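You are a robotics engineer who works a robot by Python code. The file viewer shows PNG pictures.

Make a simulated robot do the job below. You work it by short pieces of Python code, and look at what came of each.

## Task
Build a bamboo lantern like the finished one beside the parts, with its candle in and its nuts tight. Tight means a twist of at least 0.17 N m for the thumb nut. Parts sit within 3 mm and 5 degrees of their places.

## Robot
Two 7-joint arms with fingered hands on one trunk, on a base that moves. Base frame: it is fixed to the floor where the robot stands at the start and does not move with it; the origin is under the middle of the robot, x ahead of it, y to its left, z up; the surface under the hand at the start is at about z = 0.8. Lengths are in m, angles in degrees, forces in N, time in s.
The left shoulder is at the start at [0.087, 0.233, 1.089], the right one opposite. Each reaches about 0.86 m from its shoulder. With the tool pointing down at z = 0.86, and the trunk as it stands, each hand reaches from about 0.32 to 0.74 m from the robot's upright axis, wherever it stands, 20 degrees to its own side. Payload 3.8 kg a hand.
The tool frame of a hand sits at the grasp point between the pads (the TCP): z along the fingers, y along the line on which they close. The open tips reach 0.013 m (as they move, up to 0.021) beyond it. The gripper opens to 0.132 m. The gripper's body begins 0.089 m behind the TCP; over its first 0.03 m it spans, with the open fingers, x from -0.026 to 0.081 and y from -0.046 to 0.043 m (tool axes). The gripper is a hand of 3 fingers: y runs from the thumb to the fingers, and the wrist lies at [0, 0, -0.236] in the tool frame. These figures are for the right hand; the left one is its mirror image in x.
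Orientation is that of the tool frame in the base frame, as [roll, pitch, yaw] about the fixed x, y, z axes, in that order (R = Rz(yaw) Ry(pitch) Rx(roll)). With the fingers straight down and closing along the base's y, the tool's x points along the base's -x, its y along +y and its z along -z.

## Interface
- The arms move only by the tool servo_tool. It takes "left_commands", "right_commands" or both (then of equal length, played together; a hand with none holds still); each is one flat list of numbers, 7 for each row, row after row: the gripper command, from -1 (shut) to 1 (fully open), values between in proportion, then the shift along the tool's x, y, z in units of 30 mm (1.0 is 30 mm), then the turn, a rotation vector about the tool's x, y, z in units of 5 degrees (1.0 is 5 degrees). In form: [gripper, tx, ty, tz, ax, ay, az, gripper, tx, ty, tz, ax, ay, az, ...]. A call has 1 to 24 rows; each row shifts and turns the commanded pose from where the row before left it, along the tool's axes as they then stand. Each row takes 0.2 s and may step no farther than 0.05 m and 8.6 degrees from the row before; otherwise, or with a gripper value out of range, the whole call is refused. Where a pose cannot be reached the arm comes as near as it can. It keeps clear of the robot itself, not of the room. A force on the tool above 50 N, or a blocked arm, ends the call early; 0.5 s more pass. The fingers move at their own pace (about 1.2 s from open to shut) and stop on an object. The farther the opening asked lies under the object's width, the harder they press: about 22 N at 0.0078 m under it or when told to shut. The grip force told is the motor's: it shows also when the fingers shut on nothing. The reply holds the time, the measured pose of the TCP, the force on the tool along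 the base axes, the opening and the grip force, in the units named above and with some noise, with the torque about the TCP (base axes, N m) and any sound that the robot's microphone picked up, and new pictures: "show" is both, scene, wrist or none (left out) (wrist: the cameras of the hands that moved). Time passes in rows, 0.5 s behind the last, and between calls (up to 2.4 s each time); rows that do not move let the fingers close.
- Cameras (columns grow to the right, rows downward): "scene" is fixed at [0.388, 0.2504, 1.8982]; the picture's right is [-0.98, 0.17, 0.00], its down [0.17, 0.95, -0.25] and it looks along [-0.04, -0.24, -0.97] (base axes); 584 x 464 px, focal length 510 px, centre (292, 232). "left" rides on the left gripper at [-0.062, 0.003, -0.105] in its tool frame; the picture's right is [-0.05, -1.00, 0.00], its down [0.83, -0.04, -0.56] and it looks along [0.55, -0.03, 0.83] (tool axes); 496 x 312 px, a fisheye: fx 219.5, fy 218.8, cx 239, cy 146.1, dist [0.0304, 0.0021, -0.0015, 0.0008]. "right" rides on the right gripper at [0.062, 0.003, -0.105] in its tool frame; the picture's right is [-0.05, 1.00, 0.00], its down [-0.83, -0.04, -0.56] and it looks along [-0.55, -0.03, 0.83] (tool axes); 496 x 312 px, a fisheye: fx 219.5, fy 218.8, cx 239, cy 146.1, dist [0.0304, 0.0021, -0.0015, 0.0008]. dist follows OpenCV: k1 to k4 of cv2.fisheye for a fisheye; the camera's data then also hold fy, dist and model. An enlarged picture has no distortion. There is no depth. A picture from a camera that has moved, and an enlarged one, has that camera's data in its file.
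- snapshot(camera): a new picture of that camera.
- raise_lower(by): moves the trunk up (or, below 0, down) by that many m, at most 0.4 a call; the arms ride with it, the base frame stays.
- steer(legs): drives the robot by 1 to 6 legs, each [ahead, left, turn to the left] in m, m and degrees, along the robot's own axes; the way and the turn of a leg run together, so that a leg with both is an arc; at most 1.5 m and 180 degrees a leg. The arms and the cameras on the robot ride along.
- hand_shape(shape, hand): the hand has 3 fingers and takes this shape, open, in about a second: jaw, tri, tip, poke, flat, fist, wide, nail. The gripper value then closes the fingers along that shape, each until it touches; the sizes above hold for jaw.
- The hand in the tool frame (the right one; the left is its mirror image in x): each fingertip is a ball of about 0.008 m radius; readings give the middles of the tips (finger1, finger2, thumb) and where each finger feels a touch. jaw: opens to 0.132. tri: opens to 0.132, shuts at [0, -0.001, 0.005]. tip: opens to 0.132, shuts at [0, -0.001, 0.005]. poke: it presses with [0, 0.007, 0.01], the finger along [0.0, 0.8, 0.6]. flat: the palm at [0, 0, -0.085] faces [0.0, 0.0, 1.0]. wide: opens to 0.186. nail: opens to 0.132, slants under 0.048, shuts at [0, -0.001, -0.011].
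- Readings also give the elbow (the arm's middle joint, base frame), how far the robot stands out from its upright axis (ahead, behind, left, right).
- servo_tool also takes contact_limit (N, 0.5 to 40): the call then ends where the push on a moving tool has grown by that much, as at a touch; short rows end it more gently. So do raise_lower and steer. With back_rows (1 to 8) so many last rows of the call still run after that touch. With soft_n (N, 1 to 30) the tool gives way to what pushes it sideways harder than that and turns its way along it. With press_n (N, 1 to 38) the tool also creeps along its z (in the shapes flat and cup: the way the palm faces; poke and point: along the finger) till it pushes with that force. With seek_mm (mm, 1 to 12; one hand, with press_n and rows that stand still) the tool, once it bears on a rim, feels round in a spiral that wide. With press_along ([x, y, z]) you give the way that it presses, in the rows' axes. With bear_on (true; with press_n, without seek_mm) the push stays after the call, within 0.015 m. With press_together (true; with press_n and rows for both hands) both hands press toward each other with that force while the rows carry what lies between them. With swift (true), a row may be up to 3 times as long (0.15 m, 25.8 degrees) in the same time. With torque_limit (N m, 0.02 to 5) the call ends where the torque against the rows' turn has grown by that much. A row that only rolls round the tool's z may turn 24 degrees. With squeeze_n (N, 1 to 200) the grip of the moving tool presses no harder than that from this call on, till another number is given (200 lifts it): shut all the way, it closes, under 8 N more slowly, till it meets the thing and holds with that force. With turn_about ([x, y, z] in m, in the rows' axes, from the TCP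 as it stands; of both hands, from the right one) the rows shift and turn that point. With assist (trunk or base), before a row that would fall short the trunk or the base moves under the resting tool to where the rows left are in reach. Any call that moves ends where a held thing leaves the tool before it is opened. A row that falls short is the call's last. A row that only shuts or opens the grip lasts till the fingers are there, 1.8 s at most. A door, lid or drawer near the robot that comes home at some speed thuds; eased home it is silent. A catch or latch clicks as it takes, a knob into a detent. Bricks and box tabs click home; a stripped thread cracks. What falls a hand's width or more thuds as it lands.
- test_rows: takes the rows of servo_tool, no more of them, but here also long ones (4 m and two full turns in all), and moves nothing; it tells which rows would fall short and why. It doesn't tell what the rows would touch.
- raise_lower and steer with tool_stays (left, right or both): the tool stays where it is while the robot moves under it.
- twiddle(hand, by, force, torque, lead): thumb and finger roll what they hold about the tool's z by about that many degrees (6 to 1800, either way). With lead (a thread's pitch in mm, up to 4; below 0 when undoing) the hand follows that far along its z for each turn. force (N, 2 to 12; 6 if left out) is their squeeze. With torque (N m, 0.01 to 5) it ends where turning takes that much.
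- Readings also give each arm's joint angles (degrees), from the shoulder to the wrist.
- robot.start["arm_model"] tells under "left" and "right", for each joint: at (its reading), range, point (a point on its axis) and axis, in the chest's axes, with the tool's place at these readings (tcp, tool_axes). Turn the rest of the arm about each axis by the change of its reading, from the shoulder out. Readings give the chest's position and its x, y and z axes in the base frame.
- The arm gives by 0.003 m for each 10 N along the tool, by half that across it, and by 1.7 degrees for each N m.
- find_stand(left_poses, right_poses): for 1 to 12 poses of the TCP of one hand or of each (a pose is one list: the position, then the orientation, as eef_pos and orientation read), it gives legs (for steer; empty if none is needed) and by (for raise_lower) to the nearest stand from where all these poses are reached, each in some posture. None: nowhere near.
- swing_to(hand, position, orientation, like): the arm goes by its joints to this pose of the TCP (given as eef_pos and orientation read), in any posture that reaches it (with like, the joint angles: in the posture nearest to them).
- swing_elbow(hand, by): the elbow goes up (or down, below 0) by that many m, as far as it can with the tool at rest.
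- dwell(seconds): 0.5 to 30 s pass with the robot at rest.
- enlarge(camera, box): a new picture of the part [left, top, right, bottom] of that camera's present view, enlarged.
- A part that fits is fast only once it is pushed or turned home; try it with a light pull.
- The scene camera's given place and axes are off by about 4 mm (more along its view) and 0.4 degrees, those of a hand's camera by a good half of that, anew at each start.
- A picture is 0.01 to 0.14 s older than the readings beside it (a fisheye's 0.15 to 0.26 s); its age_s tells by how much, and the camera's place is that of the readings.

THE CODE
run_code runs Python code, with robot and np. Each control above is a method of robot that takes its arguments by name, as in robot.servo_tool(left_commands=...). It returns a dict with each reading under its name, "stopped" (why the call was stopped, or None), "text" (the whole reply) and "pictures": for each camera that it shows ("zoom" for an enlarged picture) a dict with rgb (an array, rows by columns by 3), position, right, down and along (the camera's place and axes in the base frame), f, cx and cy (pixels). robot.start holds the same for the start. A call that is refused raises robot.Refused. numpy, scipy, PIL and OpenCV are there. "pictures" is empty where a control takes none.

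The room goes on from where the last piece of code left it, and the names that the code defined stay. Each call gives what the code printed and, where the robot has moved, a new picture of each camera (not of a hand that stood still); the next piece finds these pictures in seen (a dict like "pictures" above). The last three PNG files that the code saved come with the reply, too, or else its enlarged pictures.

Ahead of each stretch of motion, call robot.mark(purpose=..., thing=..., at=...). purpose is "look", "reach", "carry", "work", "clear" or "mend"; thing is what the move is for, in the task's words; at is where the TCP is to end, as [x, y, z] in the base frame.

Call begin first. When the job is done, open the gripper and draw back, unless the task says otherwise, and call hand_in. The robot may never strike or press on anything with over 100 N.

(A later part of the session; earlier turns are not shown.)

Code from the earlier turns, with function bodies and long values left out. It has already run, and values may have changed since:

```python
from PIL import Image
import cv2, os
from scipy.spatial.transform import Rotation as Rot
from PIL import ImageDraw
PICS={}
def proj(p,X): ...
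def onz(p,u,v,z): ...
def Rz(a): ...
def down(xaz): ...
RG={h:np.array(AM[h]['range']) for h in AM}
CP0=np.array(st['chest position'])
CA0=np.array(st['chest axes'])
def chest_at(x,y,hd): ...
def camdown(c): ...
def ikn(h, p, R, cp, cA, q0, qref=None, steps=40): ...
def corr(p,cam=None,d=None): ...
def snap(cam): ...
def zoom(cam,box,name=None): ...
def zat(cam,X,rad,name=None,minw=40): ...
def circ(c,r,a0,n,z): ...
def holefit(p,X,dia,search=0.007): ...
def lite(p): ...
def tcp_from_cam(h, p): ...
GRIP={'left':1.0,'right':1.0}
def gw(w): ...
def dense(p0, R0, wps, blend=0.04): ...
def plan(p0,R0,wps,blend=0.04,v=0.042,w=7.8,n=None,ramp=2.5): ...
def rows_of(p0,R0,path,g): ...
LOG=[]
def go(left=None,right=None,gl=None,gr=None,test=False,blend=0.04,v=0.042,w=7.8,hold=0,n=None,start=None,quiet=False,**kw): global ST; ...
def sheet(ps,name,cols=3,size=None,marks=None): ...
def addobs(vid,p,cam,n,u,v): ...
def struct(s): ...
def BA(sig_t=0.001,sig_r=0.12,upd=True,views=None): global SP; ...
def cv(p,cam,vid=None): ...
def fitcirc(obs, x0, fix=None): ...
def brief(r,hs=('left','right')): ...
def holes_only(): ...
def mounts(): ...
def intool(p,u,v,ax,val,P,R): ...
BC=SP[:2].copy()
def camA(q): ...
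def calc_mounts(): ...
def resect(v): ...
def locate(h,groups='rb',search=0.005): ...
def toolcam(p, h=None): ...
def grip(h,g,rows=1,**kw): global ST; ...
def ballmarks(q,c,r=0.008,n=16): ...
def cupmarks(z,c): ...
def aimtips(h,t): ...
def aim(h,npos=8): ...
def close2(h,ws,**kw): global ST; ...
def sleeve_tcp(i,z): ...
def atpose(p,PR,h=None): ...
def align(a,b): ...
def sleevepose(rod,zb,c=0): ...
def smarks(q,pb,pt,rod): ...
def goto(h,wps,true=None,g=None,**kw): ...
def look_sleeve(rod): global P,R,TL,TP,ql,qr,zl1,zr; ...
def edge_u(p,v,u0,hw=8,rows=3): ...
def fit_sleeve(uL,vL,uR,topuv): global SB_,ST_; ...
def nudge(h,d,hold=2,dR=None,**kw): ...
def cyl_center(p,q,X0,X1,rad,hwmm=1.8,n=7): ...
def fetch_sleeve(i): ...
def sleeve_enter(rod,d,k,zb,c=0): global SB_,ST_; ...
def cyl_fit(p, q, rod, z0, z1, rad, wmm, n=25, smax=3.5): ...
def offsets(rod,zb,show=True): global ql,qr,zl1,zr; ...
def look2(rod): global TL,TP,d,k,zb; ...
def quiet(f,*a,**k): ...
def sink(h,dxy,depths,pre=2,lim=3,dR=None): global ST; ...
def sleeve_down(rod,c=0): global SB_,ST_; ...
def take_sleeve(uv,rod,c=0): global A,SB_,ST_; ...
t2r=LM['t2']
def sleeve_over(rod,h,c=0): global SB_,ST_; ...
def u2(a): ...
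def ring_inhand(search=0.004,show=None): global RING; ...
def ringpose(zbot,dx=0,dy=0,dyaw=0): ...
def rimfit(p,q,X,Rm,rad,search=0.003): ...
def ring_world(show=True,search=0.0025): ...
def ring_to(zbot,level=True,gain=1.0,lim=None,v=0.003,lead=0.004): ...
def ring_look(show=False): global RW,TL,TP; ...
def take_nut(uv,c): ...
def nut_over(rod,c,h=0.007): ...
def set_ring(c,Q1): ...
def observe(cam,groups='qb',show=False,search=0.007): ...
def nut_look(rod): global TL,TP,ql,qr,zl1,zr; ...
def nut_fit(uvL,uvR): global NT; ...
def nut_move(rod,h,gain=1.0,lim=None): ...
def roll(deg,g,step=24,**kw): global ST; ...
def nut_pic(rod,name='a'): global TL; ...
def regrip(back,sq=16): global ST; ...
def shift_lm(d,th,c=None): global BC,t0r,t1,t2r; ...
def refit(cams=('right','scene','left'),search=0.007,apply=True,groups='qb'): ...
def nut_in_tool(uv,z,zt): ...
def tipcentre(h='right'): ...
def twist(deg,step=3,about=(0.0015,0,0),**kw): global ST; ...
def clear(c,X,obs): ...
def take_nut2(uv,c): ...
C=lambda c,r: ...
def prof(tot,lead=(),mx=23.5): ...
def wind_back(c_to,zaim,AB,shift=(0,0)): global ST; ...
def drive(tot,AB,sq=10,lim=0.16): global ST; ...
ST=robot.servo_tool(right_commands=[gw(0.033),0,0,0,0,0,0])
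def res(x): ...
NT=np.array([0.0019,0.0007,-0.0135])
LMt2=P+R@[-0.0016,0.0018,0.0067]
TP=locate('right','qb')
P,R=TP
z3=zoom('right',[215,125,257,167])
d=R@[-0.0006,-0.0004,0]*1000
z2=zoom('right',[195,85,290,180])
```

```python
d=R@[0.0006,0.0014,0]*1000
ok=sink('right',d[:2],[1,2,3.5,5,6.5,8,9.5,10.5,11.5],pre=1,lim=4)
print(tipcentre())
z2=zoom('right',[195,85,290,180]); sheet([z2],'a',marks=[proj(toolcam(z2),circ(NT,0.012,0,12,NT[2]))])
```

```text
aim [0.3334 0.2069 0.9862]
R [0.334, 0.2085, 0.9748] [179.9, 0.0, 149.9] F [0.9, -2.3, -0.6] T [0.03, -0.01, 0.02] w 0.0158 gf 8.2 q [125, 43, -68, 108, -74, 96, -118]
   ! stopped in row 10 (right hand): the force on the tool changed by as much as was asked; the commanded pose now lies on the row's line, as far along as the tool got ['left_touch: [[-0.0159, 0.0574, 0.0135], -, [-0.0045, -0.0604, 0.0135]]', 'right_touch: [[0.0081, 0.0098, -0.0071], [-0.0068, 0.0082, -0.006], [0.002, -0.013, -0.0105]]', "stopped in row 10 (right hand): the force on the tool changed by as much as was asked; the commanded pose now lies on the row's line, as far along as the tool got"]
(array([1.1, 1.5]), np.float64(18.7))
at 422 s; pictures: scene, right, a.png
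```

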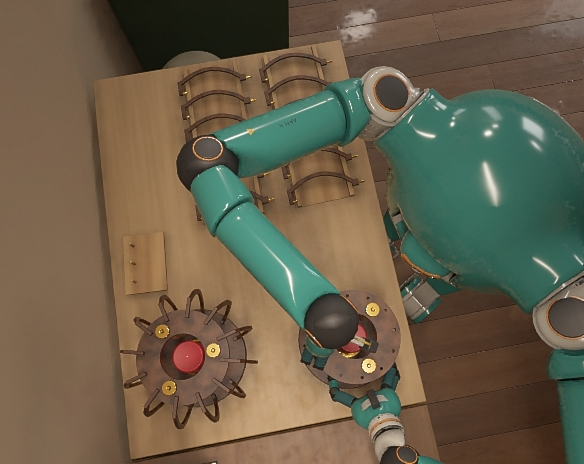

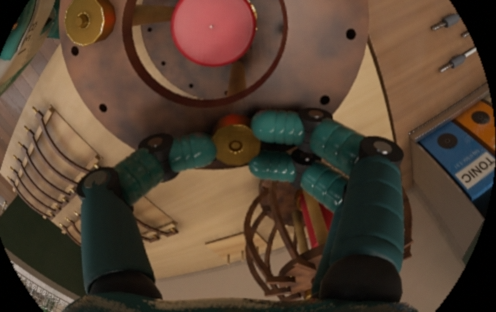

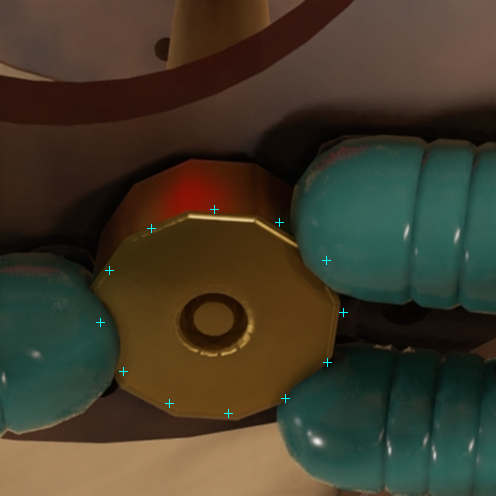

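```python
robot.mark(purpose='work',thing='thumb nut',at=[float(t2r[0]),float(t2r[1]),0.974])
AB=[0.0009,0.0006,0]
roll(245,GRIP['right'],turn_about=AB,press_n=2,torque_limit=0.25); print(tipcentre())
z3=zoom('right',[195,85,290,180])
if not ST['stopped']:
    wind_back(150,0.9752,AB)
z2=zoom('right',[195,85,290,180])
sheet([z3,z2],'a',marks=[None,proj(toolcam(z2),circ(np.array(AB),0.012,0,12,ST['right_eef_pos'][2]-0.9887))])
```

```text
R [0.3324, 0.2114, 0.975] [-179.9, 0.0, -95.2] F [-1.4, 1.2, 2.2] T [0.0, 0.06, 0.03] w 0.016 gf 7.8 q [143, 46, -91, 108, -62, 79, 120]
   ! None ['left_touch: [[-0.0154, 0.0559, 0.0146], -, [-0.0052, -0.0607, 0.0132]]', 'right_touch: [[0.0073, 0.0109, -0.0072], [-0.0067, 0.0088, -0.0072], [0.002, -0.0126, -0.0112]]']
(array([1.1, 1.5]), np.float64(18.7))
R [0.332, 0.2075, 0.9743] [-180.0, 0.0, 150.0] F [0.3, 0.8, 0.0] T [-0.05, 0.02, 0.02] w 0.0326 gf 0.1 q [121, 41, -63, 108, -76, 100, -116]
   ! None ['left_touch: [[-0.0164, 0.0572, 0.0145], -, [-0.0047, -0.0605, 0.0125]]']
at 428 s; pictures: scene, right, a.png
```

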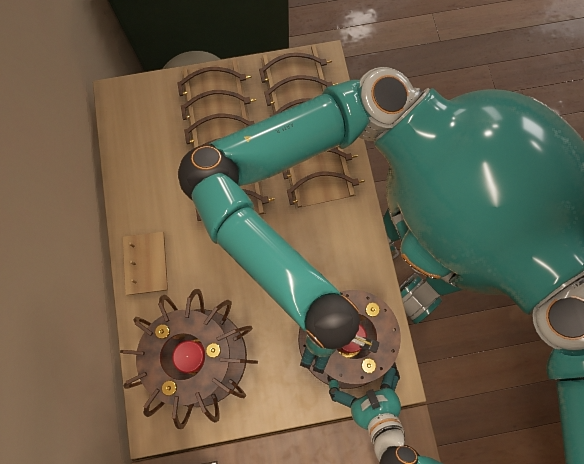

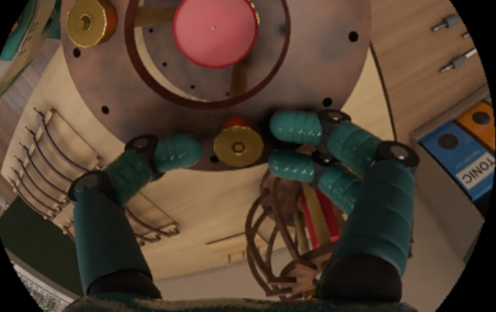

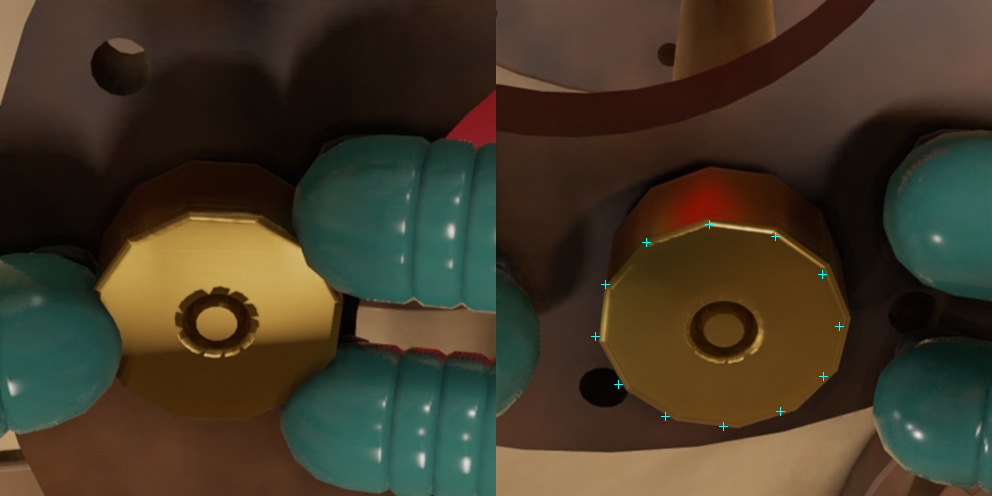

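```python
pics=[]; AB=[0.0006,0.0008,0]
st=drive(260,AB)
for k,zn in enumerate((0.9750,0.9747,0.9744,0.9742)):
    if st: break
    wind_back(165,zn,AB)
    st=drive(275,AB); pics.append(zoom('right',[205,115,275,185]))
    c_=tipcentre()[0]
    if np.abs(c_).max()>3 or ST['right_torque'][2]>0.1: break
sheet(pics[-3:],'a')
```

```text
R [0.3337, 0.2102, 0.9734] [179.9, -0.1, -110.1] F [-2.0, 1.8, 0.4] T [-0.01, -0.01, 0.05] w 0.0149 gf 10.1 q [145, 46, -93, 108, -61, 77, 134]
   ! None ['left_touch: [[-0.0157, 0.0556, 0.0137], -, [-0.0053, -0.0598, 0.0125]]', 'right_touch: [[0.0086, 0.0108, -0.0075], [-0.0066, 0.0095, -0.0049], [0.0016, -0.0121, -0.0119]]']
   (array([0.7, 1.1]), np.float64(18.9))
R [0.3332, 0.209, 0.9752] [-179.7, 0.0, 165.1] F [0.4, -0.8, 0.6] T [0.01, 0.02, 0.0] w 0.0312 gf 0.0 q [122, 41, -62, 108, -76, 102, -131]
   ! None ['left_touch: [[-0.0165, 0.0557, 0.0142], -, [-0.0044, -0.0597, 0.0131]]']
R [0.3335, 0.2094, 0.9733] [179.7, 0.0, -110.4] F [-2.6, -1.9, 0.0] T [0.01, 0.02, -0.02] w 0.0157 gf 9.9 q [149, 46, -97, 108, -58, 75, 133]
   ! None ['left_touch: [[-0.0161, 0.0535, 0.0139], -, [-0.0046, -0.0586, 0.0131]]', 'right_touch: [[0.0084, 0.0099, -0.0059], [-0.0072, 0.0095, -0.006], [0.0019, -0.0115, -0.0125]]']
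   (array([0.7, 0.2]), np.float64(18.9))
R [0.3326, 0.2083, 0.9756] [179.9, -0.1, 165.1] F [0.3, 0.0, -0.1] T [0.02, -0.02, 0.02] w 0.0329 gf 0.1 q [124, 42, -64, 108, -74, 100, -132]
   ! None ['left_touch: [[-0.0166, 0.0582, 0.0136], -, [-0.0047, -0.0602, 0.0128]]']
R [0.3328, 0.209, 0.9735] [179.9, -0.2, -110.1] F [-2.2, -3.3, -0.7] T [0.01, 0.04, -0.02] w 0.0153 gf 10.0 q [151, 46, -98, 108, -57, 75, 132]
   ! None ['left_touch: [[-0.0148, 0.0578, 0.0131], -, [-0.0055, -0.059, 0.0125]]', 'right_touch: [[0.0074, 0.0095, -0.0051], [-0.0076, 0.0092, -0.0054], [0.0012, -0.0121, -0.012]]']
   (array([0.6, 1. ]), np.float64(18.2))
R [0.3338, 0.2083, 0.9735] [179.8, 0.1, 165.1] F [0.4, -0.1, -0.5] T [-0.01, 0.0, 0.03] w 0.0335 gf 0.1 q [123, 42, -63, 108, -75, 100, -132]
   ! None ['left_touch: [[-0.0158, 0.0577, 0.0136], -, [-0.005, -0.0599, 0.0134]]']
R [0.3354, 0.2081, 0.9735] [-179.8, 0.0, -110.2] F [1.0, -2.2, -2.7] T [-0.01, -0.03, 0.02] w 0.0087 gf 8.6 q [151, 46, -98, 108, -57, 75, 132]
   ! None ['left_touch: [[-0.0159, 0.0575, 0.013], -, [-0.0055, -0.06, 0.0123]]', 'right_touch: [[0.0066, 0.0123, -0.0041], [-0.0071, 0.0107, -0.0021], [0.0023, -0.0094, -0.007]]']
   (array([-0.4,  1.4]), np.float64(16.4))
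R [0.3321, 0.2093, 0.9735] [179.8, -0.1, 165.2] F [0.4, -0.7, -0.8] T [-0.01, 0.0, 0.01] w 0.0334 gf 0.1 q [123, 42, -63, 108, -75, 100, -132]
   ! None ['left_touch: [[-0.015, 0.0578, 0.0128], -, [-0.0054, -0.0597, 0.0128]]']
R [0.3327, 0.2091, 0.973] [179.9, -0.3, -110.2] F [-2.0, -4.1, 0.1] T [0.01, -0.01, 0.07] w 0.0144 gf 10.1 q [150, 46, -97, 108, -57, 75, 133]
   ! None ['left_touch: [[-0.0155, 0.0583, 0.0128], -, [-0.0046, -0.0604, 0.0133]]', 'right_touch: [[0.0064, 0.0091, -0.0047], [-0.0069, 0.0096, -0.0047], [0.0002, -0.012, -0.0126]]']
   (array([-0.2,  0.2]), np.float64(18.1))
at 459 s; pictures: scene, right, a.png
```

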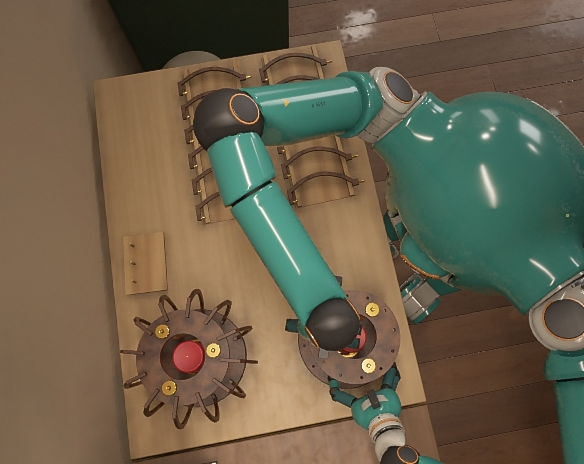

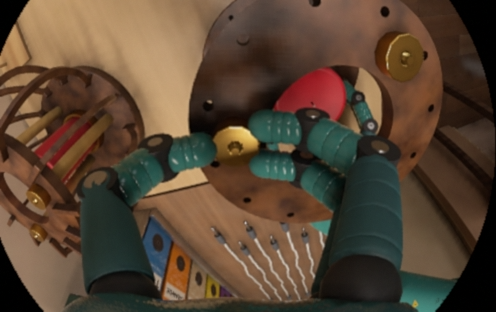

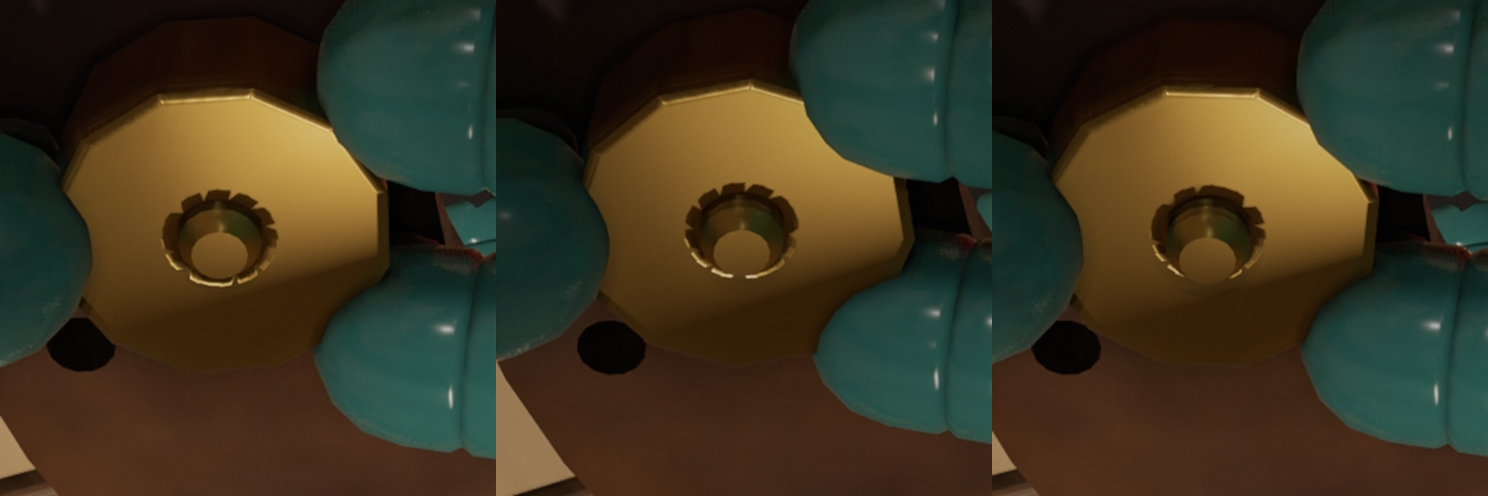

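```python
wind_back(165,0.9742,AB,shift=(-0.8,0))
AB=[0.0012,0.0006,0]
g=gw(0.003)
an=[0.5,3,12]+[23]*6+[18,14]+[10]*9
ST=robot.servo_tool(right_commands=[float(x) for x in sum([[g,0,0,0,0,0,x/5] for x in an],[])],turn_about=AB,squeeze_n=13,torque_limit=0.17); GRIP['right']=g; LOG.append(ST['text']); brief(ST,['right']); print(tipcentre())
z1=zoom('right',[205,115,275,185]); sheet([z1],'a')
```

```text
R [0.3337, 0.2113, 0.9739] [179.7, 0.0, 165.2] F [-0.8, 0.8, 0.8] T [0.01, 0.03, 0.02] w 0.0328 gf 0.2 q [123, 42, -63, 108, -75, 100, -132]
   ! None ['left_touch: [[-0.0157, 0.0583, 0.0126], -, [-0.0048, -0.0603, 0.013]]']
R [0.336, 0.2084, 0.9726] [179.8, 0.1, 2.1] F [-0.6, -2.6, 0.1] T [-0.01, -0.01, -0.03] w 0.0125 gf 13.2 q [137, 46, -80, 108, -66, 87, 26]
   ! stopped in row 11 (right hand): the torque grew by the amount asked; the commanded pose is now the measured one ['left_touch: [[-0.016, 0.0577, 0.0129], -, [-0.0047, -0.0589, 0.0123]]', 'right_touch: [[0.0059, 0.0057, -0.0123], [-0.0101, 0.0118, -0.0086], [-0.0003, -0.0111, -0.0123]]', 'stopped in row 11 (right hand): the torque grew by the amount asked; the commanded pose is now the measured one']
(array([-4.8,  0.4]), np.float64(18.6))
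at 466 s; pictures: scene, right, a.png
```

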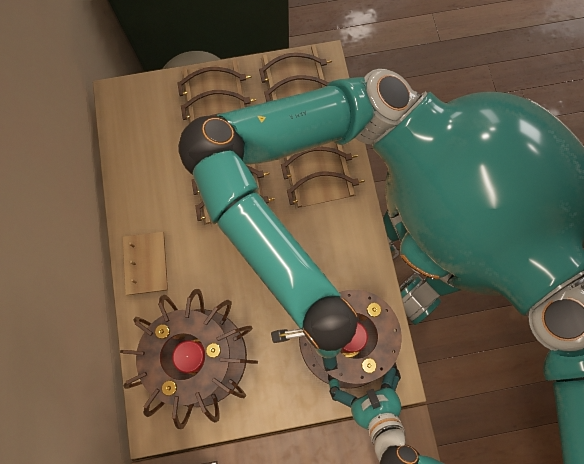

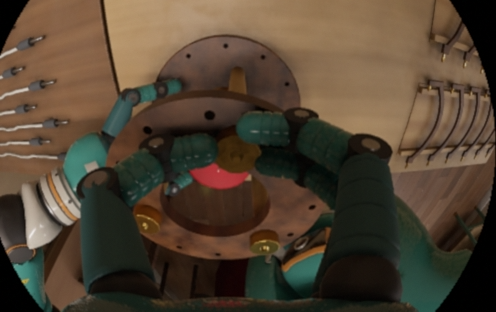

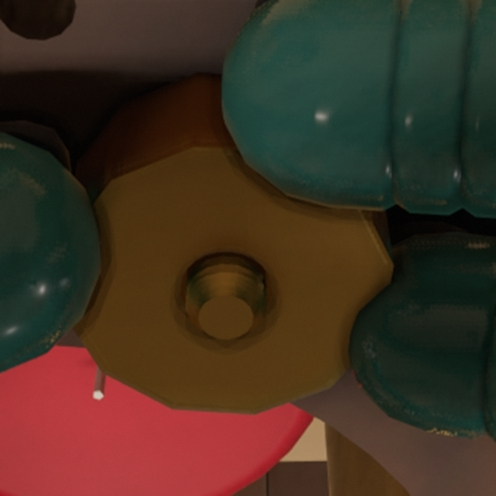

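```python
g=gw(0.032)
rows=[g,0,0,0,0,0,0]+[g,-2.7/30,0,-0.3/30,0,0,0]*2
ST=robot.servo_tool(right_commands=rows); GRIP['right']=g; brief(ST,['right'])
z0=zoom('right',[195,95,290,180])
zt=-0.012
sheet([z0],'a',marks=[proj(toolcam(z0),circ(np.array([0.0018,0,0]),0.012,0,12,zt))]); print(proj(toolcam(z0),[[0.0018,0,zt],[0.0028,0,zt],[0.0018,0.001,zt]]))
```

```text
R [0.3285, 0.2088, 0.9745] [179.8, 0.0, 2.1] F [-0.2, 1.2, -0.7] T [0.0, 0.0, 0.0] w 0.032 gf 0.1 q [137, 46, -80, 108, -66, 87, 27]
   ! None ['left_touch: [[-0.0157, 0.0581, 0.0127], -, [-0.005, -0.0585, 0.0134]]']
[[214.6429 283.4454]
 [214.0366 274.9615]
 [224.722  283.0199]]
at 468 s; pictures: scene, right, a.png
```

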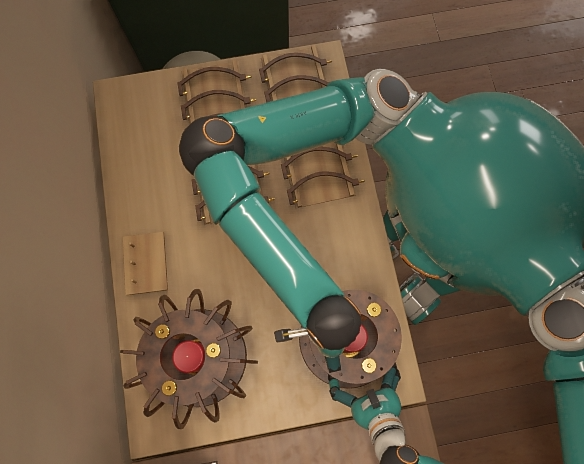

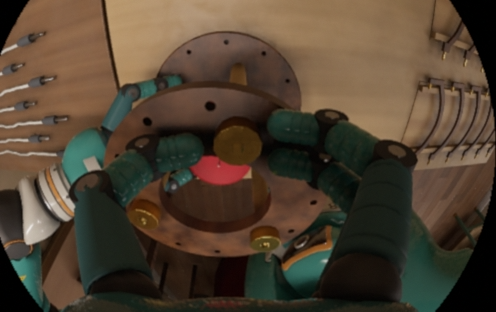

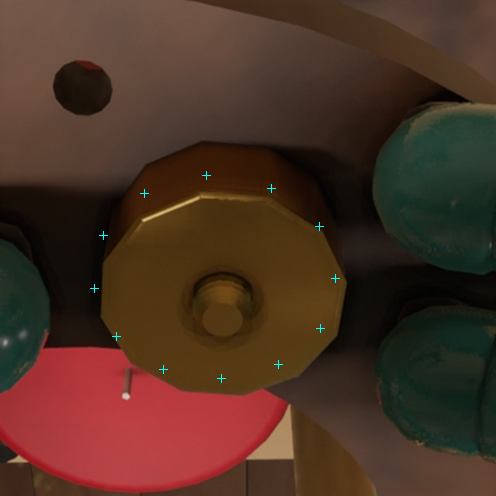

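```python
g2=gw(0.003)
ST=robot.servo_tool(right_commands=[gw(0.028),-1.5/30,0.6/30,0.5/30,0,0,0]+[gw(0.025),0,0,0,0,0,0]+[g2,0,0,0,0,0,0],squeeze_n=13.5); GRIP['right']=g2; brief(ST,['right']); cc=tipcentre(); print(cc)
z1=zoom('right',[195,95,290,180])
if cc[0][0]>0:
    twist(21,about=(0.001,0,0),torque_limit=0.40)
z2=zoom('right',[195,95,290,180]); sheet([z1,z2],'a')
```

```text
R [0.3283, 0.2079, 0.9731] [179.8, 0.0, 2.1] F [0.18, 0.16, 0.45] T [-0.04, -0.02, 0.03] w 0.0153 gf 13.7 q [137, 46, -80, 108, -66, 87, 27]
   ! None ['left_touch: [[-0.0155, 0.0588, 0.0128], -, [-0.005, -0.0591, 0.0131]]', 'right_touch: [[0.007, 0.0098, -0.0054], [-0.0066, 0.0089, -0.006], [0.0001, -0.0127, -0.0107]]']
(array([1.3, 0.8]), np.float64(18.3))
L [0.2675, 0.2773, 0.839] [174.7, -45.3, -76.7] F [-1.9, 0.0, 18.4] T [0.0, -0.49, -0.16] w 0.0902 gf 0.3 q [93, 81, -76, 122, -51, 51, 25]
R [0.3316, 0.2074, 0.9745] [179.8, -0.1, -18.4] F [6.1, -2.8, 3.0] T [-0.05, 0.02, 0.33] w 0.0146 gf 13.5 q [139, 46, -83, 108, -65, 85, 47]
   ! None ['left_touch: [[-0.0158, 0.0575, 0.0132], -, [-0.005, -0.0588, 0.0138]]', 'right_touch: [[0.0066, 0.0095, -0.0046], [-0.0069, 0.0098, -0.004], [0.0007, -0.0118, -0.0105]]']
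  tips [[0.0123, 0.0147, -0.0112], [-0.0125, 0.015, -0.0097], [0.0008, -0.0175, -0.0128]] (array([-0.3,  1. ]), np.float64(18.6))
at 473 s; pictures: scene, right, a.png
```

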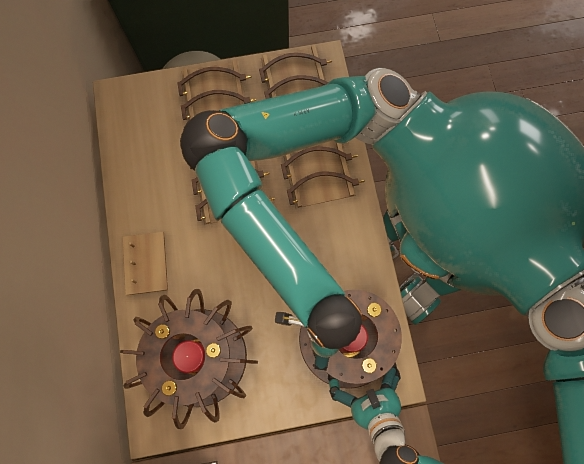

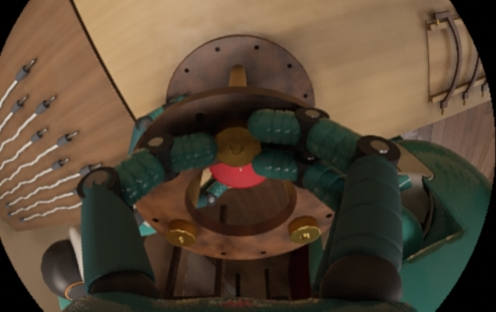

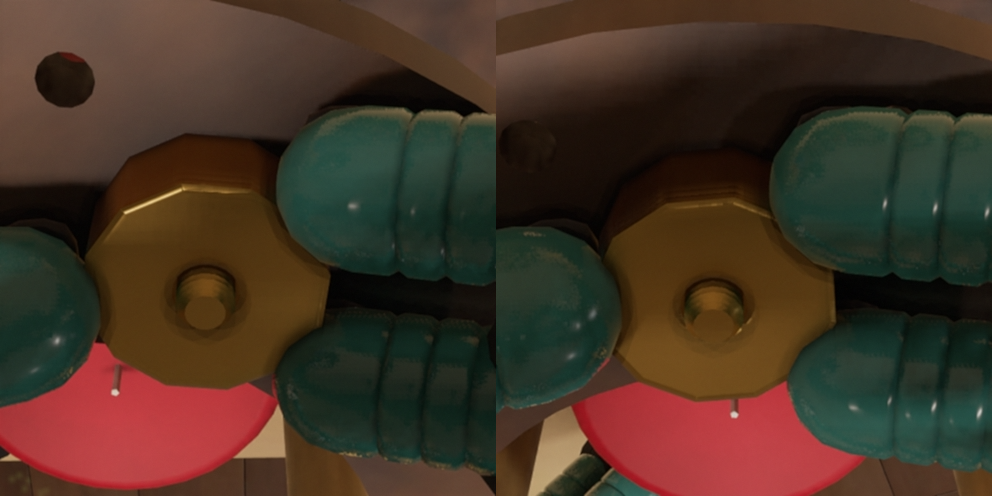

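```python
ps=[PICS['s_ribs%d'%i] for i in range(4)]
print([p['rgb'].shape for p in ps],[p['f'] for p in ps])
sheet(ps,'a',cols=2)
```

```text
[(464, 584, 3), (464, 584, 3), (464, 584, 3), (464, 584, 3)] [2366.3, 2366.3, 2366.3, 2366.3]
at 473 s; pictures: a.png
```

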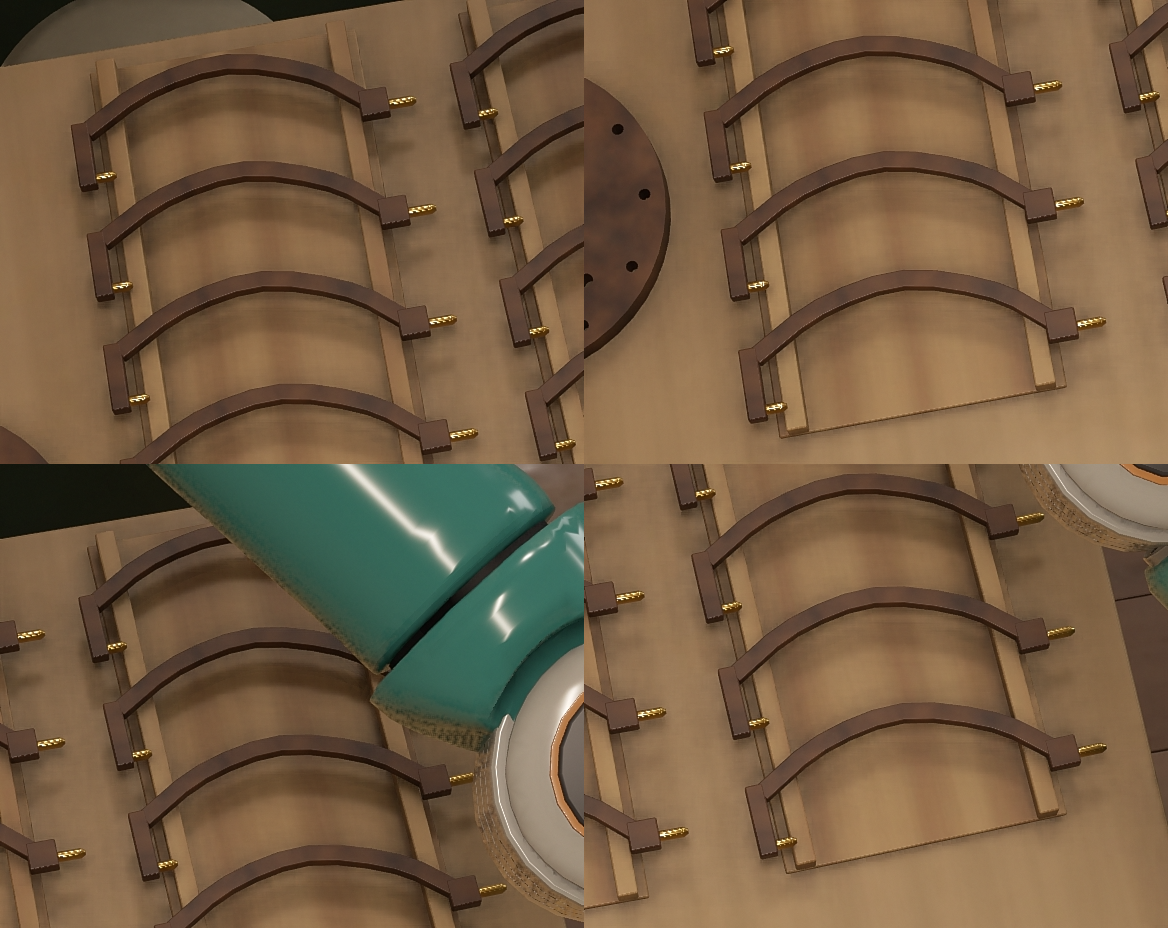

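```python
def ortho(q,x0,x1,y0,y1,z,s=8,grid=10):
    xs=np.arange(x1,x0,-0.001/s); ys=np.arange(y0,y1,0.001/s)
    XX,YY=np.meshgrid(xs,ys); uv=proj(q,np.stack([XX.ravel(),YY.ravel(),np.full(XX.size,z)],1)).astype(np.float32)
    im=cv2.remap(np.asarray(q['rgb']),uv[:,0].reshape(XX.shape)-0.5,uv[:,1].reshape(XX.shape)-0.5,cv2.INTER_CUBIC)
    return im
q=cv(PICS['s_ribs1'],'scene')
print(onz(q,1106-584,321,0.817),onz(q,788-584,406,0.817))
im=ortho(q,0.355,0.555,-0.155,-0.085,0.820)
im=np.clip(im.astype(float)*1.5,0,255).astype(np.uint8)
I=Image.fromarray(im); d=ImageDraw.Draw(I)
for k in range(0,201,10): d.line([k*8,0,k*8,8],fill=(0,255,255)); d.text((k*8+2,10),str(555-k),fill=(0,0,0))
for k in range(0,71,10): d.line([0,k*8,8,k*8],fill=(0,255,255)); d.text((10,k*8),str(-155+k),fill=(0,0,0))
I.save('a.png')
```

```text
[ 0.3701 -0.1016  0.817 ] [ 0.5263 -0.0877  0.817 ]
at 473 s; pictures: a.png
```

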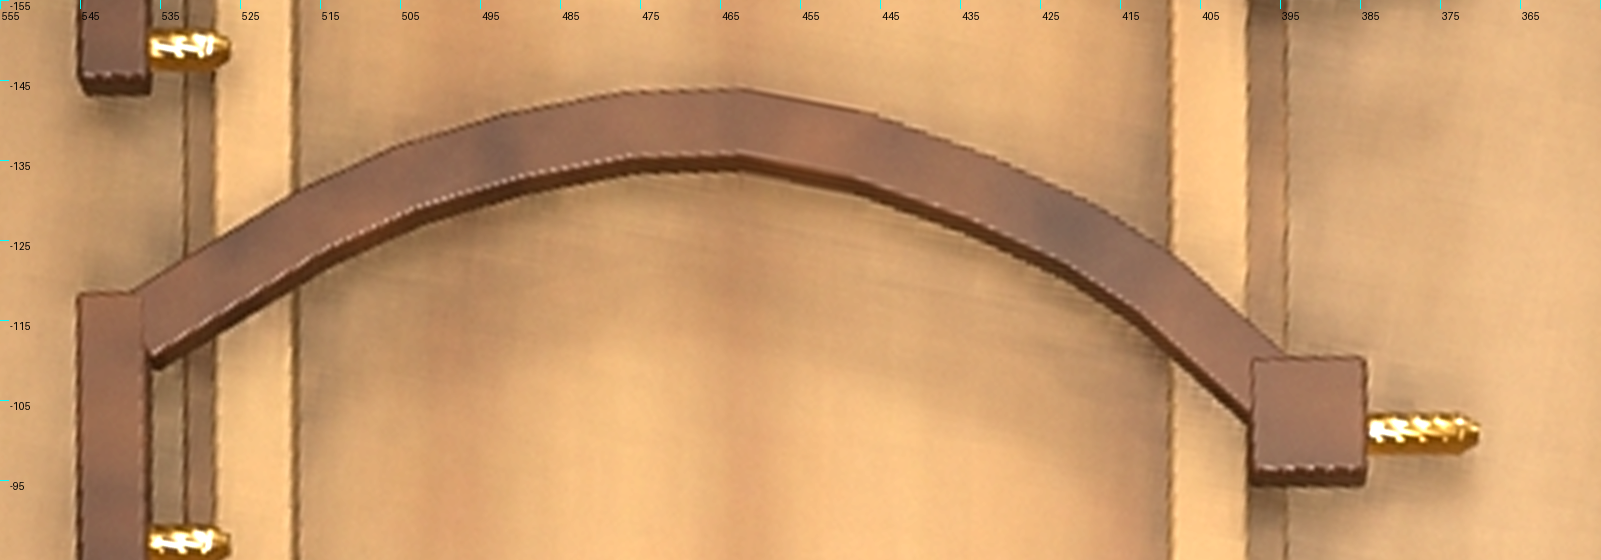

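```python
tips={0:[((416,100),(116,176)),((436,209),(132,286)),((456,320),(149,398))],
      1:[((1062-584,85),(751-584,166)),((1083-584,202),(769-584,285)),((1106-584,321),(788-584,406))]}
RIB=[]
for i in (1,0):
    q=cv(PICS['s_ribs%d'%i],'scene')
    for f,h in tips[i][::-1]: RIB.append((onz(q,*f,0.817),onz(q,*h,0.817)))
q=cv(PICS['s_ribs3'],'scene')
for f,h in [((1107-584,747-464),(796-584,842-464)),((1075-584,631-464),(769-584,721-464)),((1044-584,517-464),(742-584,605-464))]: RIB.append((onz(q,*f,0.817),onz(q,*h,0.817)))
q=cv(PICS['s_ribs0'],'scene')
for h in [(549,330),(523,221),(497,113)]:
    H=onz(q,*h,0.817); RIB.append((H-[0.156,0.014,0],H))
for f,h in RIB: print(f.round(4),h.round(4),(h-f).round(4))
print(ST['chest position'],CP0,CA0)
```

```text
[ 0.3701 -0.1016  0.817 ] [ 0.5263 -0.0877  0.817 ] [0.1561 0.0139 0.    ]
[ 0.3705 -0.1634  0.817 ] [ 0.5267 -0.1495  0.817 ] [0.1561 0.0139 0.    ]
[ 0.3701 -0.2256  0.817 ] [ 0.5267 -0.2117  0.817 ] [0.1566 0.0139 0.    ]
[ 0.3706 -0.2874  0.817 ] [ 0.527  -0.2741  0.817 ] [0.1564 0.0134 0.    ]
[ 0.3703 -0.3496  0.817 ] [ 0.5271 -0.3358  0.817 ] [0.1568 0.0138 0.    ]
[ 0.3701 -0.4122  0.817 ] [ 0.5268 -0.3979  0.817 ] [0.1567 0.0143 0.    ]
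[ 0.1635 -0.1064  0.817 ] [ 0.3204 -0.0868  0.817 ] [0.1569 0.0196 0.    ]
[ 0.1658 -0.1681  0.817 ] [ 0.3218 -0.1497  0.817 ] [0.156  0.0184 0.    ]
[ 0.1679 -0.2302  0.817 ] [ 0.3238 -0.2117  0.817 ] [0.1559 0.0185 0.    ]
[ 0.17   -0.2875  0.817 ] [ 0.326  -0.2735  0.817 ] [0.156 0.014 0.   ]
[ 0.1722 -0.3489  0.817 ] [ 0.3282 -0.3349  0.817 ] [0.156 0.014 0.   ]
[ 0.1746 -0.4112  0.817 ] [ 0.3306 -0.3972  0.817 ] [0.156 0.014 0.   ]
[0.0211, 0.036, 1.0704] [0.0406 0.001  1.0735] [[ 0.8929  0.     -0.4503]
 [ 0.      1.      0.    ]
 [ 0.4503  0.      0.8929]]
at 473 s; pictures: none, as the robot has not moved
```

```python
def rib_grip(k):
    f,h=RIB[k]; ang=np.degrees(np.arctan2(*(h-f)[[1,0]]))-np.degrees(np.arctan2(0.0139,0.1563))
    if k>=6: 
        ang=1.9; f=np.array([0.1635+0.0021*(k-6),-0.1064-0.062*(k-6),0.817])
    return f+Rz(ang)@[0.099,-0.038,0],ang
def Rho(psi):  # right hand horizontal, pointing to azimuth psi, camera up
    z=np.array([np.cos(np.radians(psi)),np.sin(np.radians(psi)),0]); x=np.array([0,0,1.]); return np.stack([x,np.cross(z,x),z],1)
def marg(h,q): return float(np.min(np.minimum(q-RG[h][:,0],RG[h][:,1]-q)))
qR0=np.array([60,100,-60,110,-60,75,40.]); qL0=np.array([110,80,-75,110,-50,85,0.])
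def evalstand(x,y,hd,dz=0,HO=(0.42,0.06),psi=45,verbose=True):
    cp,cA=chest_at(x,y,hd); cp=cp+[0,0,dz]; out=[]
    q=np.array([112,75,-90,84,-79,78,0.])
    for k in (0,5,6,8,11):
        G,a=rib_grip(k); q1,e,P=ikn('right',G-[0,0,0.0115],down(a),cp,cA,q,steps=25); out.append(('pick',k,q1.round().tolist(),round(e,4),round(marg('right',q1)),P[3].round(2).tolist()))
    q1,e,P=ikn('right',np.array([HO[0],HO[1],0.93]),Rho(psi),cp,cA,np.array([60,70,-40,110,-40,20,0.]),steps=40); out.append(('ho',psi,q1.round().tolist(),round(e,4),round(marg('right',q1)),P[3].round(2).tolist()))
    q=qL0
    q1,e,P=ikn('left',np.array([HO[0]-0.02,HO[1]+0.02,1.0]),camdown(psi-90),cp,cA,q,steps=25); out.append(('Lho',psi-90,q1.round().tolist(),round(e,4),round(marg('left',q1)),P[3].round(2).tolist())); qh=q1
    for seq in ((-2,58,118,148,178),(-62,-122,-152,-182)):
        q=qh
        for ph in seq:
            u=np.array([np.cos(np.radians(ph)),np.sin(np.radians(ph)),0]); q,e,P=ikn('left',np.array([BC[0],BC[1],0.98])+u*0.0875,camdown(ph),cp,cA,q,steps=20); out.append(('ins',ph,q.round().tolist(),round(e,4),round(marg('left',q)),P[3].round(2).tolist()))
    if verbose:
        for o in out: print(o)
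    return out
evalstand(-0.13,-0.08,0)
pass
```

```text
('pick', 0, [116.0, 39.0, -88.0, 70.0, -82.0, 79.0, -35.0], np.float64(0.0), 36, [0.28, -0.36, 1.1])
('pick', 5, [106.0, 74.0, -88.0, 74.0, -79.0, 77.0, -67.0], np.float64(0.0001), 38, [0.19, -0.54, 1.11])
('pick', 6, [116.0, 53.0, -89.0, 122.0, -90.0, 75.0, 3.0], np.float64(0.0003), 22, [0.26, -0.43, 1.12])
('pick', 8, [111.0, 76.0, -89.0, 130.0, -91.0, 74.0, -13.0], np.float64(0.0001), 14, [0.19, -0.54, 1.13])
('pick', 11, [102.0, 104.0, -89.0, 123.0, -86.0, 69.0, -49.0], np.float64(0.0), 21, [0.05, -0.62, 1.15])
('ho', 45, [129.0, 32.0, -122.0, 113.0, -26.0, -69.0, -129.0], np.float64(0.0002), 25, [0.28, -0.31, 1.15])
('Lho', -45, [125.0, 63.0, -74.0, 91.0, -73.0, 100.0, -77.0], np.float64(0.0001), 15, [0.22, 0.31, 1.18])
('ins', -2, [122.0, 86.0, -78.0, 102.0, -72.0, 96.0, -48.0], np.float64(0.0001), 19, [0.13, 0.41, 1.18])
('ins', 58, [122.0, 100.0, -80.0, 107.0, -72.0, 96.0, 3.0], np.float64(0.0), 19, [0.06, 0.45, 1.18])
('ins', 118, [120.0, 114.0, -76.0, 124.0, -68.0, 96.0, 66.0], np.float64(0.0), 19, [-0.01, 0.46, 1.17])
('ins', 148, [118.0, 116.0, -70.0, 133.0, -64.0, 95.0, 103.0], np.float64(0.0), 11, [-0.02, 0.46, 1.18])
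('ins', 178, [117.0, 111.0, -65.0, 138.0, -61.0, 94.0, 144.0], np.float64(0.0), 6, [0.0, 0.46, 1.18])
('ins', -62, [122.0, 82.0, -73.0, 115.0, -70.0, 96.0, -91.0], np.float64(0.0), 19, [0.15, 0.39, 1.18])
('ins', -122, [119.0, 91.0, -65.0, 132.0, -64.0, 95.0, -141.0], np.float64(0.0), 12, [0.11, 0.42, 1.18])
('ins', -152, [91.0, 95.0, -31.0, 137.0, -62.0, 102.0, -171.0], np.float64(0.0002), 1, [0.08, 0.45, 1.14])
('ins', -182, [85.0, 81.0, -13.0, 143.0, -57.0, 114.0, -171.0], np.float64(0.0937), 1, [0.13, 0.43, 1.09])
at 473 s; pictures: none, as the robot has not moved
```

```python
def trace(h,q,W,cp,cA,n=14):
    out=[q]
    for (p0,R0),(p1,R1) in zip(W[:-1],W[1:]):
        rv=Rot.from_matrix(R1@R0.T).as_rotvec()
        for s in np.linspace(0,1,n+1)[1:]:
            q,e,P=ikn(h,np.array(p0)+(np.array(p1)-p0)*s,Rot.from_rotvec(rv*s).as_matrix()@R0,cp,cA,q,steps=1); out.append(q)
    out=np.array(out); return out,e,P
cp,cA=chest_at(-0.16,-0.08,0)
for psi,HO in ((0,(0.40,-0.02)),(15,(0.40,-0.02)),(90,(0.38,0.0)),(110,(0.36,0.0))):
  for k in (0,5,6,11):
    G,a=rib_grip(k); q0,e,P=ikn('right',G-[0,0,0.0115],down(a),cp,cA,np.array([112,75,-90,84,-79,78,0.]),steps=25)
    o,e,P=trace('right',q0,[(G,down(a)),(np.array([HO[0],HO[1],0.93]),Rho(psi))],cp,cA)
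    print(psi,k,q0.round().tolist(),'->',o[-1].round().tolist(),'maxstep',np.abs(np.diff(o,axis=0)).max().round(),'min|q6|',np.abs(o[:,5]).min().round(),round(e,4),P[3].round(2))
qh,e,P=ikn('left',np.array([0.40,0.017,1.0]),camdown(90),cp,cA,qL0,steps=25); print(qh.round(),e)
for seq in ((-62,-32,-2,28,58),(-122,-152,-182,-212,-242,-272,-302)):
    q=qh
    for ph in seq:
        u=np.array([np.cos(np.radians(ph)),np.sin(np.radians(ph)),0]); q,e,P=ikn('left',np.array([BC[0],BC[1],0.975])+u*0.0875,camdown(ph+180),cp,cA,q,steps=12); print(ph,q.round().tolist(),round(e,4),P[3].round(2))
```

```text
0 0 [115.0, 35.0, -88.0, 59.0, -81.0, 80.0, -42.0] -> [130.0, 17.0, -116.0, 109.0, -163.0, 109.0, 46.0] maxstep 11.0 min|q6| 69.0 0.0003 [ 0.24 -0.23  1.13]
0 5 [106.0, 68.0, -87.0, 63.0, -78.0, 78.0, -72.0] -> [130.0, 17.0, -116.0, 109.0, -163.0, 109.0, 46.0] maxstep 14.0 min|q6| 62.0 0.0003 [ 0.24 -0.23  1.13]
0 6 [116.0, 52.0, -89.0, 116.0, -89.0, 75.0, -3.0] -> [130.0, 17.0, -116.0, 109.0, -163.0, 109.0, 46.0] maxstep 6.0 min|q6| 75.0 0.0 [ 0.24 -0.23  1.13]
0 11 [103.0, 99.0, -89.0, 117.0, -85.0, 70.0, -51.0] -> [130.0, 17.0, -116.0, 109.0, -163.0, 109.0, 46.0] maxstep 11.0 min|q6| 66.0 0.0 [ 0.24 -0.23  1.13]
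15 0 [115.0, 35.0, -88.0, 59.0, -81.0, 80.0, -42.0] -> [148.0, 11.0, -138.0, 117.0, -162.0, 95.0, 72.0] maxstep 20.0 min|q6| 65.0 0.0 [ 0.2  -0.18  1.21]
15 5 [106.0, 68.0, -87.0, 63.0, -78.0, 78.0, -72.0] -> [150.0, 8.0, -140.0, 117.0, -160.0, 94.0, 75.0] maxstep 40.0 min|q6| 57.0 0.0 [ 0.19 -0.17  1.22]
15 6 [116.0, 52.0, -89.0, 116.0, -89.0, 75.0, -3.0] -> [147.0, 11.0, -137.0, 117.0, -163.0, 95.0, 71.0] maxstep 15.0 min|q6| 75.0 0.0 [ 0.2  -0.18  1.21]
15 11 [103.0, 99.0, -89.0, 117.0, -85.0, 70.0, -51.0] -> [148.0, 11.0, -138.0, 117.0, -162.0, 95.0, 72.0] maxstep 69.0 min|q6| 62.0 0.0 [ 0.2  -0.18  1.21]
90 0 [115.0, 35.0, -88.0, 59.0, -81.0, 80.0, -42.0] -> [69.0, 38.0, -35.0, 89.0, -50.0, 45.0, -162.0] maxstep 20.0 min|q6| 20.0 0.0001 [ 0.16 -0.44  0.88]
90 5 [106.0, 68.0, -87.0, 63.0, -78.0, 78.0, -72.0] -> [70.0, 40.0, -39.0, 89.0, -46.0, 43.0, -165.0] maxstep 11.0 min|q6| 27.0 0.0 [ 0.17 -0.44  0.89]
90 6 [116.0, 52.0, -89.0, 116.0, -89.0, 75.0, -3.0] -> [113.0, 52.0, -108.0, 89.0, -131.0, -44.0, -52.0] maxstep 16.0 min|q6| 4.0 0.0 [ 0.23 -0.44  1.09]
90 11 [103.0, 99.0, -89.0, 117.0, -85.0, 70.0, -51.0] -> [71.0, 41.0, -40.0, 89.0, -44.0, 42.0, -166.0] maxstep 15.0 min|q6| 17.0 0.0001 [ 0.17 -0.44  0.9 ]
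110 0 [115.0, 35.0, -88.0, 59.0, -81.0, 80.0, -42.0] -> [77.0, 31.0, -35.0, 69.0, -43.0, 72.0, -171.0] maxstep 15.0 min|q6| 39.0 0.0002 [ 0.19 -0.39  0.9 ]
110 5 [106.0, 68.0, -87.0, 63.0, -78.0, 78.0, -72.0] -> [77.0, 31.0, -35.0, 69.0, -43.0, 72.0, -171.0] maxstep 12.0 min|q6| 46.0 0.0001 [ 0.19 -0.39  0.9 ]
110 6 [116.0, 52.0, -89.0, 116.0, -89.0, 75.0, -3.0] -> [77.0, 31.0, -35.0, 69.0, -43.0, 72.0, -171.0] maxstep 23.0 min|q6| 26.0 0.0 [ 0.19 -0.39  0.9 ]
110 11 [103.0, 99.0, -89.0, 117.0, -85.0, 70.0, -51.0] -> [77.0, 31.0, -35.0, 69.0, -43.0, 72.0, -171.0] maxstep 17.0 min|q6| 33.0 0.0 [ 0.19 -0.39  0.9 ]
[135.  51. -87.  79. -68.  93.  56.] 7.491460888328748e-06
-62 [133.0, 80.0, -90.0, 108.0, -69.0, 90.0, 84.0] 0.0002 [0.13 0.38 1.2 ]
-32 [132.0, 79.0, -92.0, 100.0, -69.0, 90.0, 105.0] 0.0 [0.13 0.38 1.2 ]
-2 [132.0, 82.0, -94.0, 95.0, -70.0, 91.0, 127.0] 0.0 [0.12 0.39 1.2 ]
28 [132.0, 88.0, -95.0, 96.0, -71.0, 91.0, 152.0] 0.0001 [0.09 0.41 1.19]
58 [169.0, 86.0, -146.0, 97.0, -59.0, 78.0, 171.0] 0.0094 [0.05 0.4  1.26]
-122 [130.0, 89.0, -81.0, 127.0, -66.0, 91.0, 34.0] 0.0 [0.09 0.41 1.2 ]
-152 [127.0, 98.0, -77.0, 133.0, -65.0, 92.0, 1.0] 0.0 [0.04 0.44 1.19]
-182 [123.0, 107.0, -75.0, 133.0, -65.0, 94.0, -37.0] 0.0 [-0.    0.46  1.18]
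-212 [120.0, 111.0, -74.0, 128.0, -67.0, 95.0, -77.0] 0.0 [-0.03  0.46  1.18]
-242 [117.0, 109.0, -75.0, 119.0, -69.0, 95.0, -115.0] 0.0 [-0.02  0.46  1.17]
-272 [116.0, 103.0, -75.0, 109.0, -72.0, 96.0, -149.0] 0.0 [0.02 0.45 1.17]
-302 [81.0, 84.0, -26.0, 102.0, -85.0, 114.0, -171.0] 0.0162 [0.09 0.44 1.09]
at 473 s; pictures: none, as the robot has not moved
```

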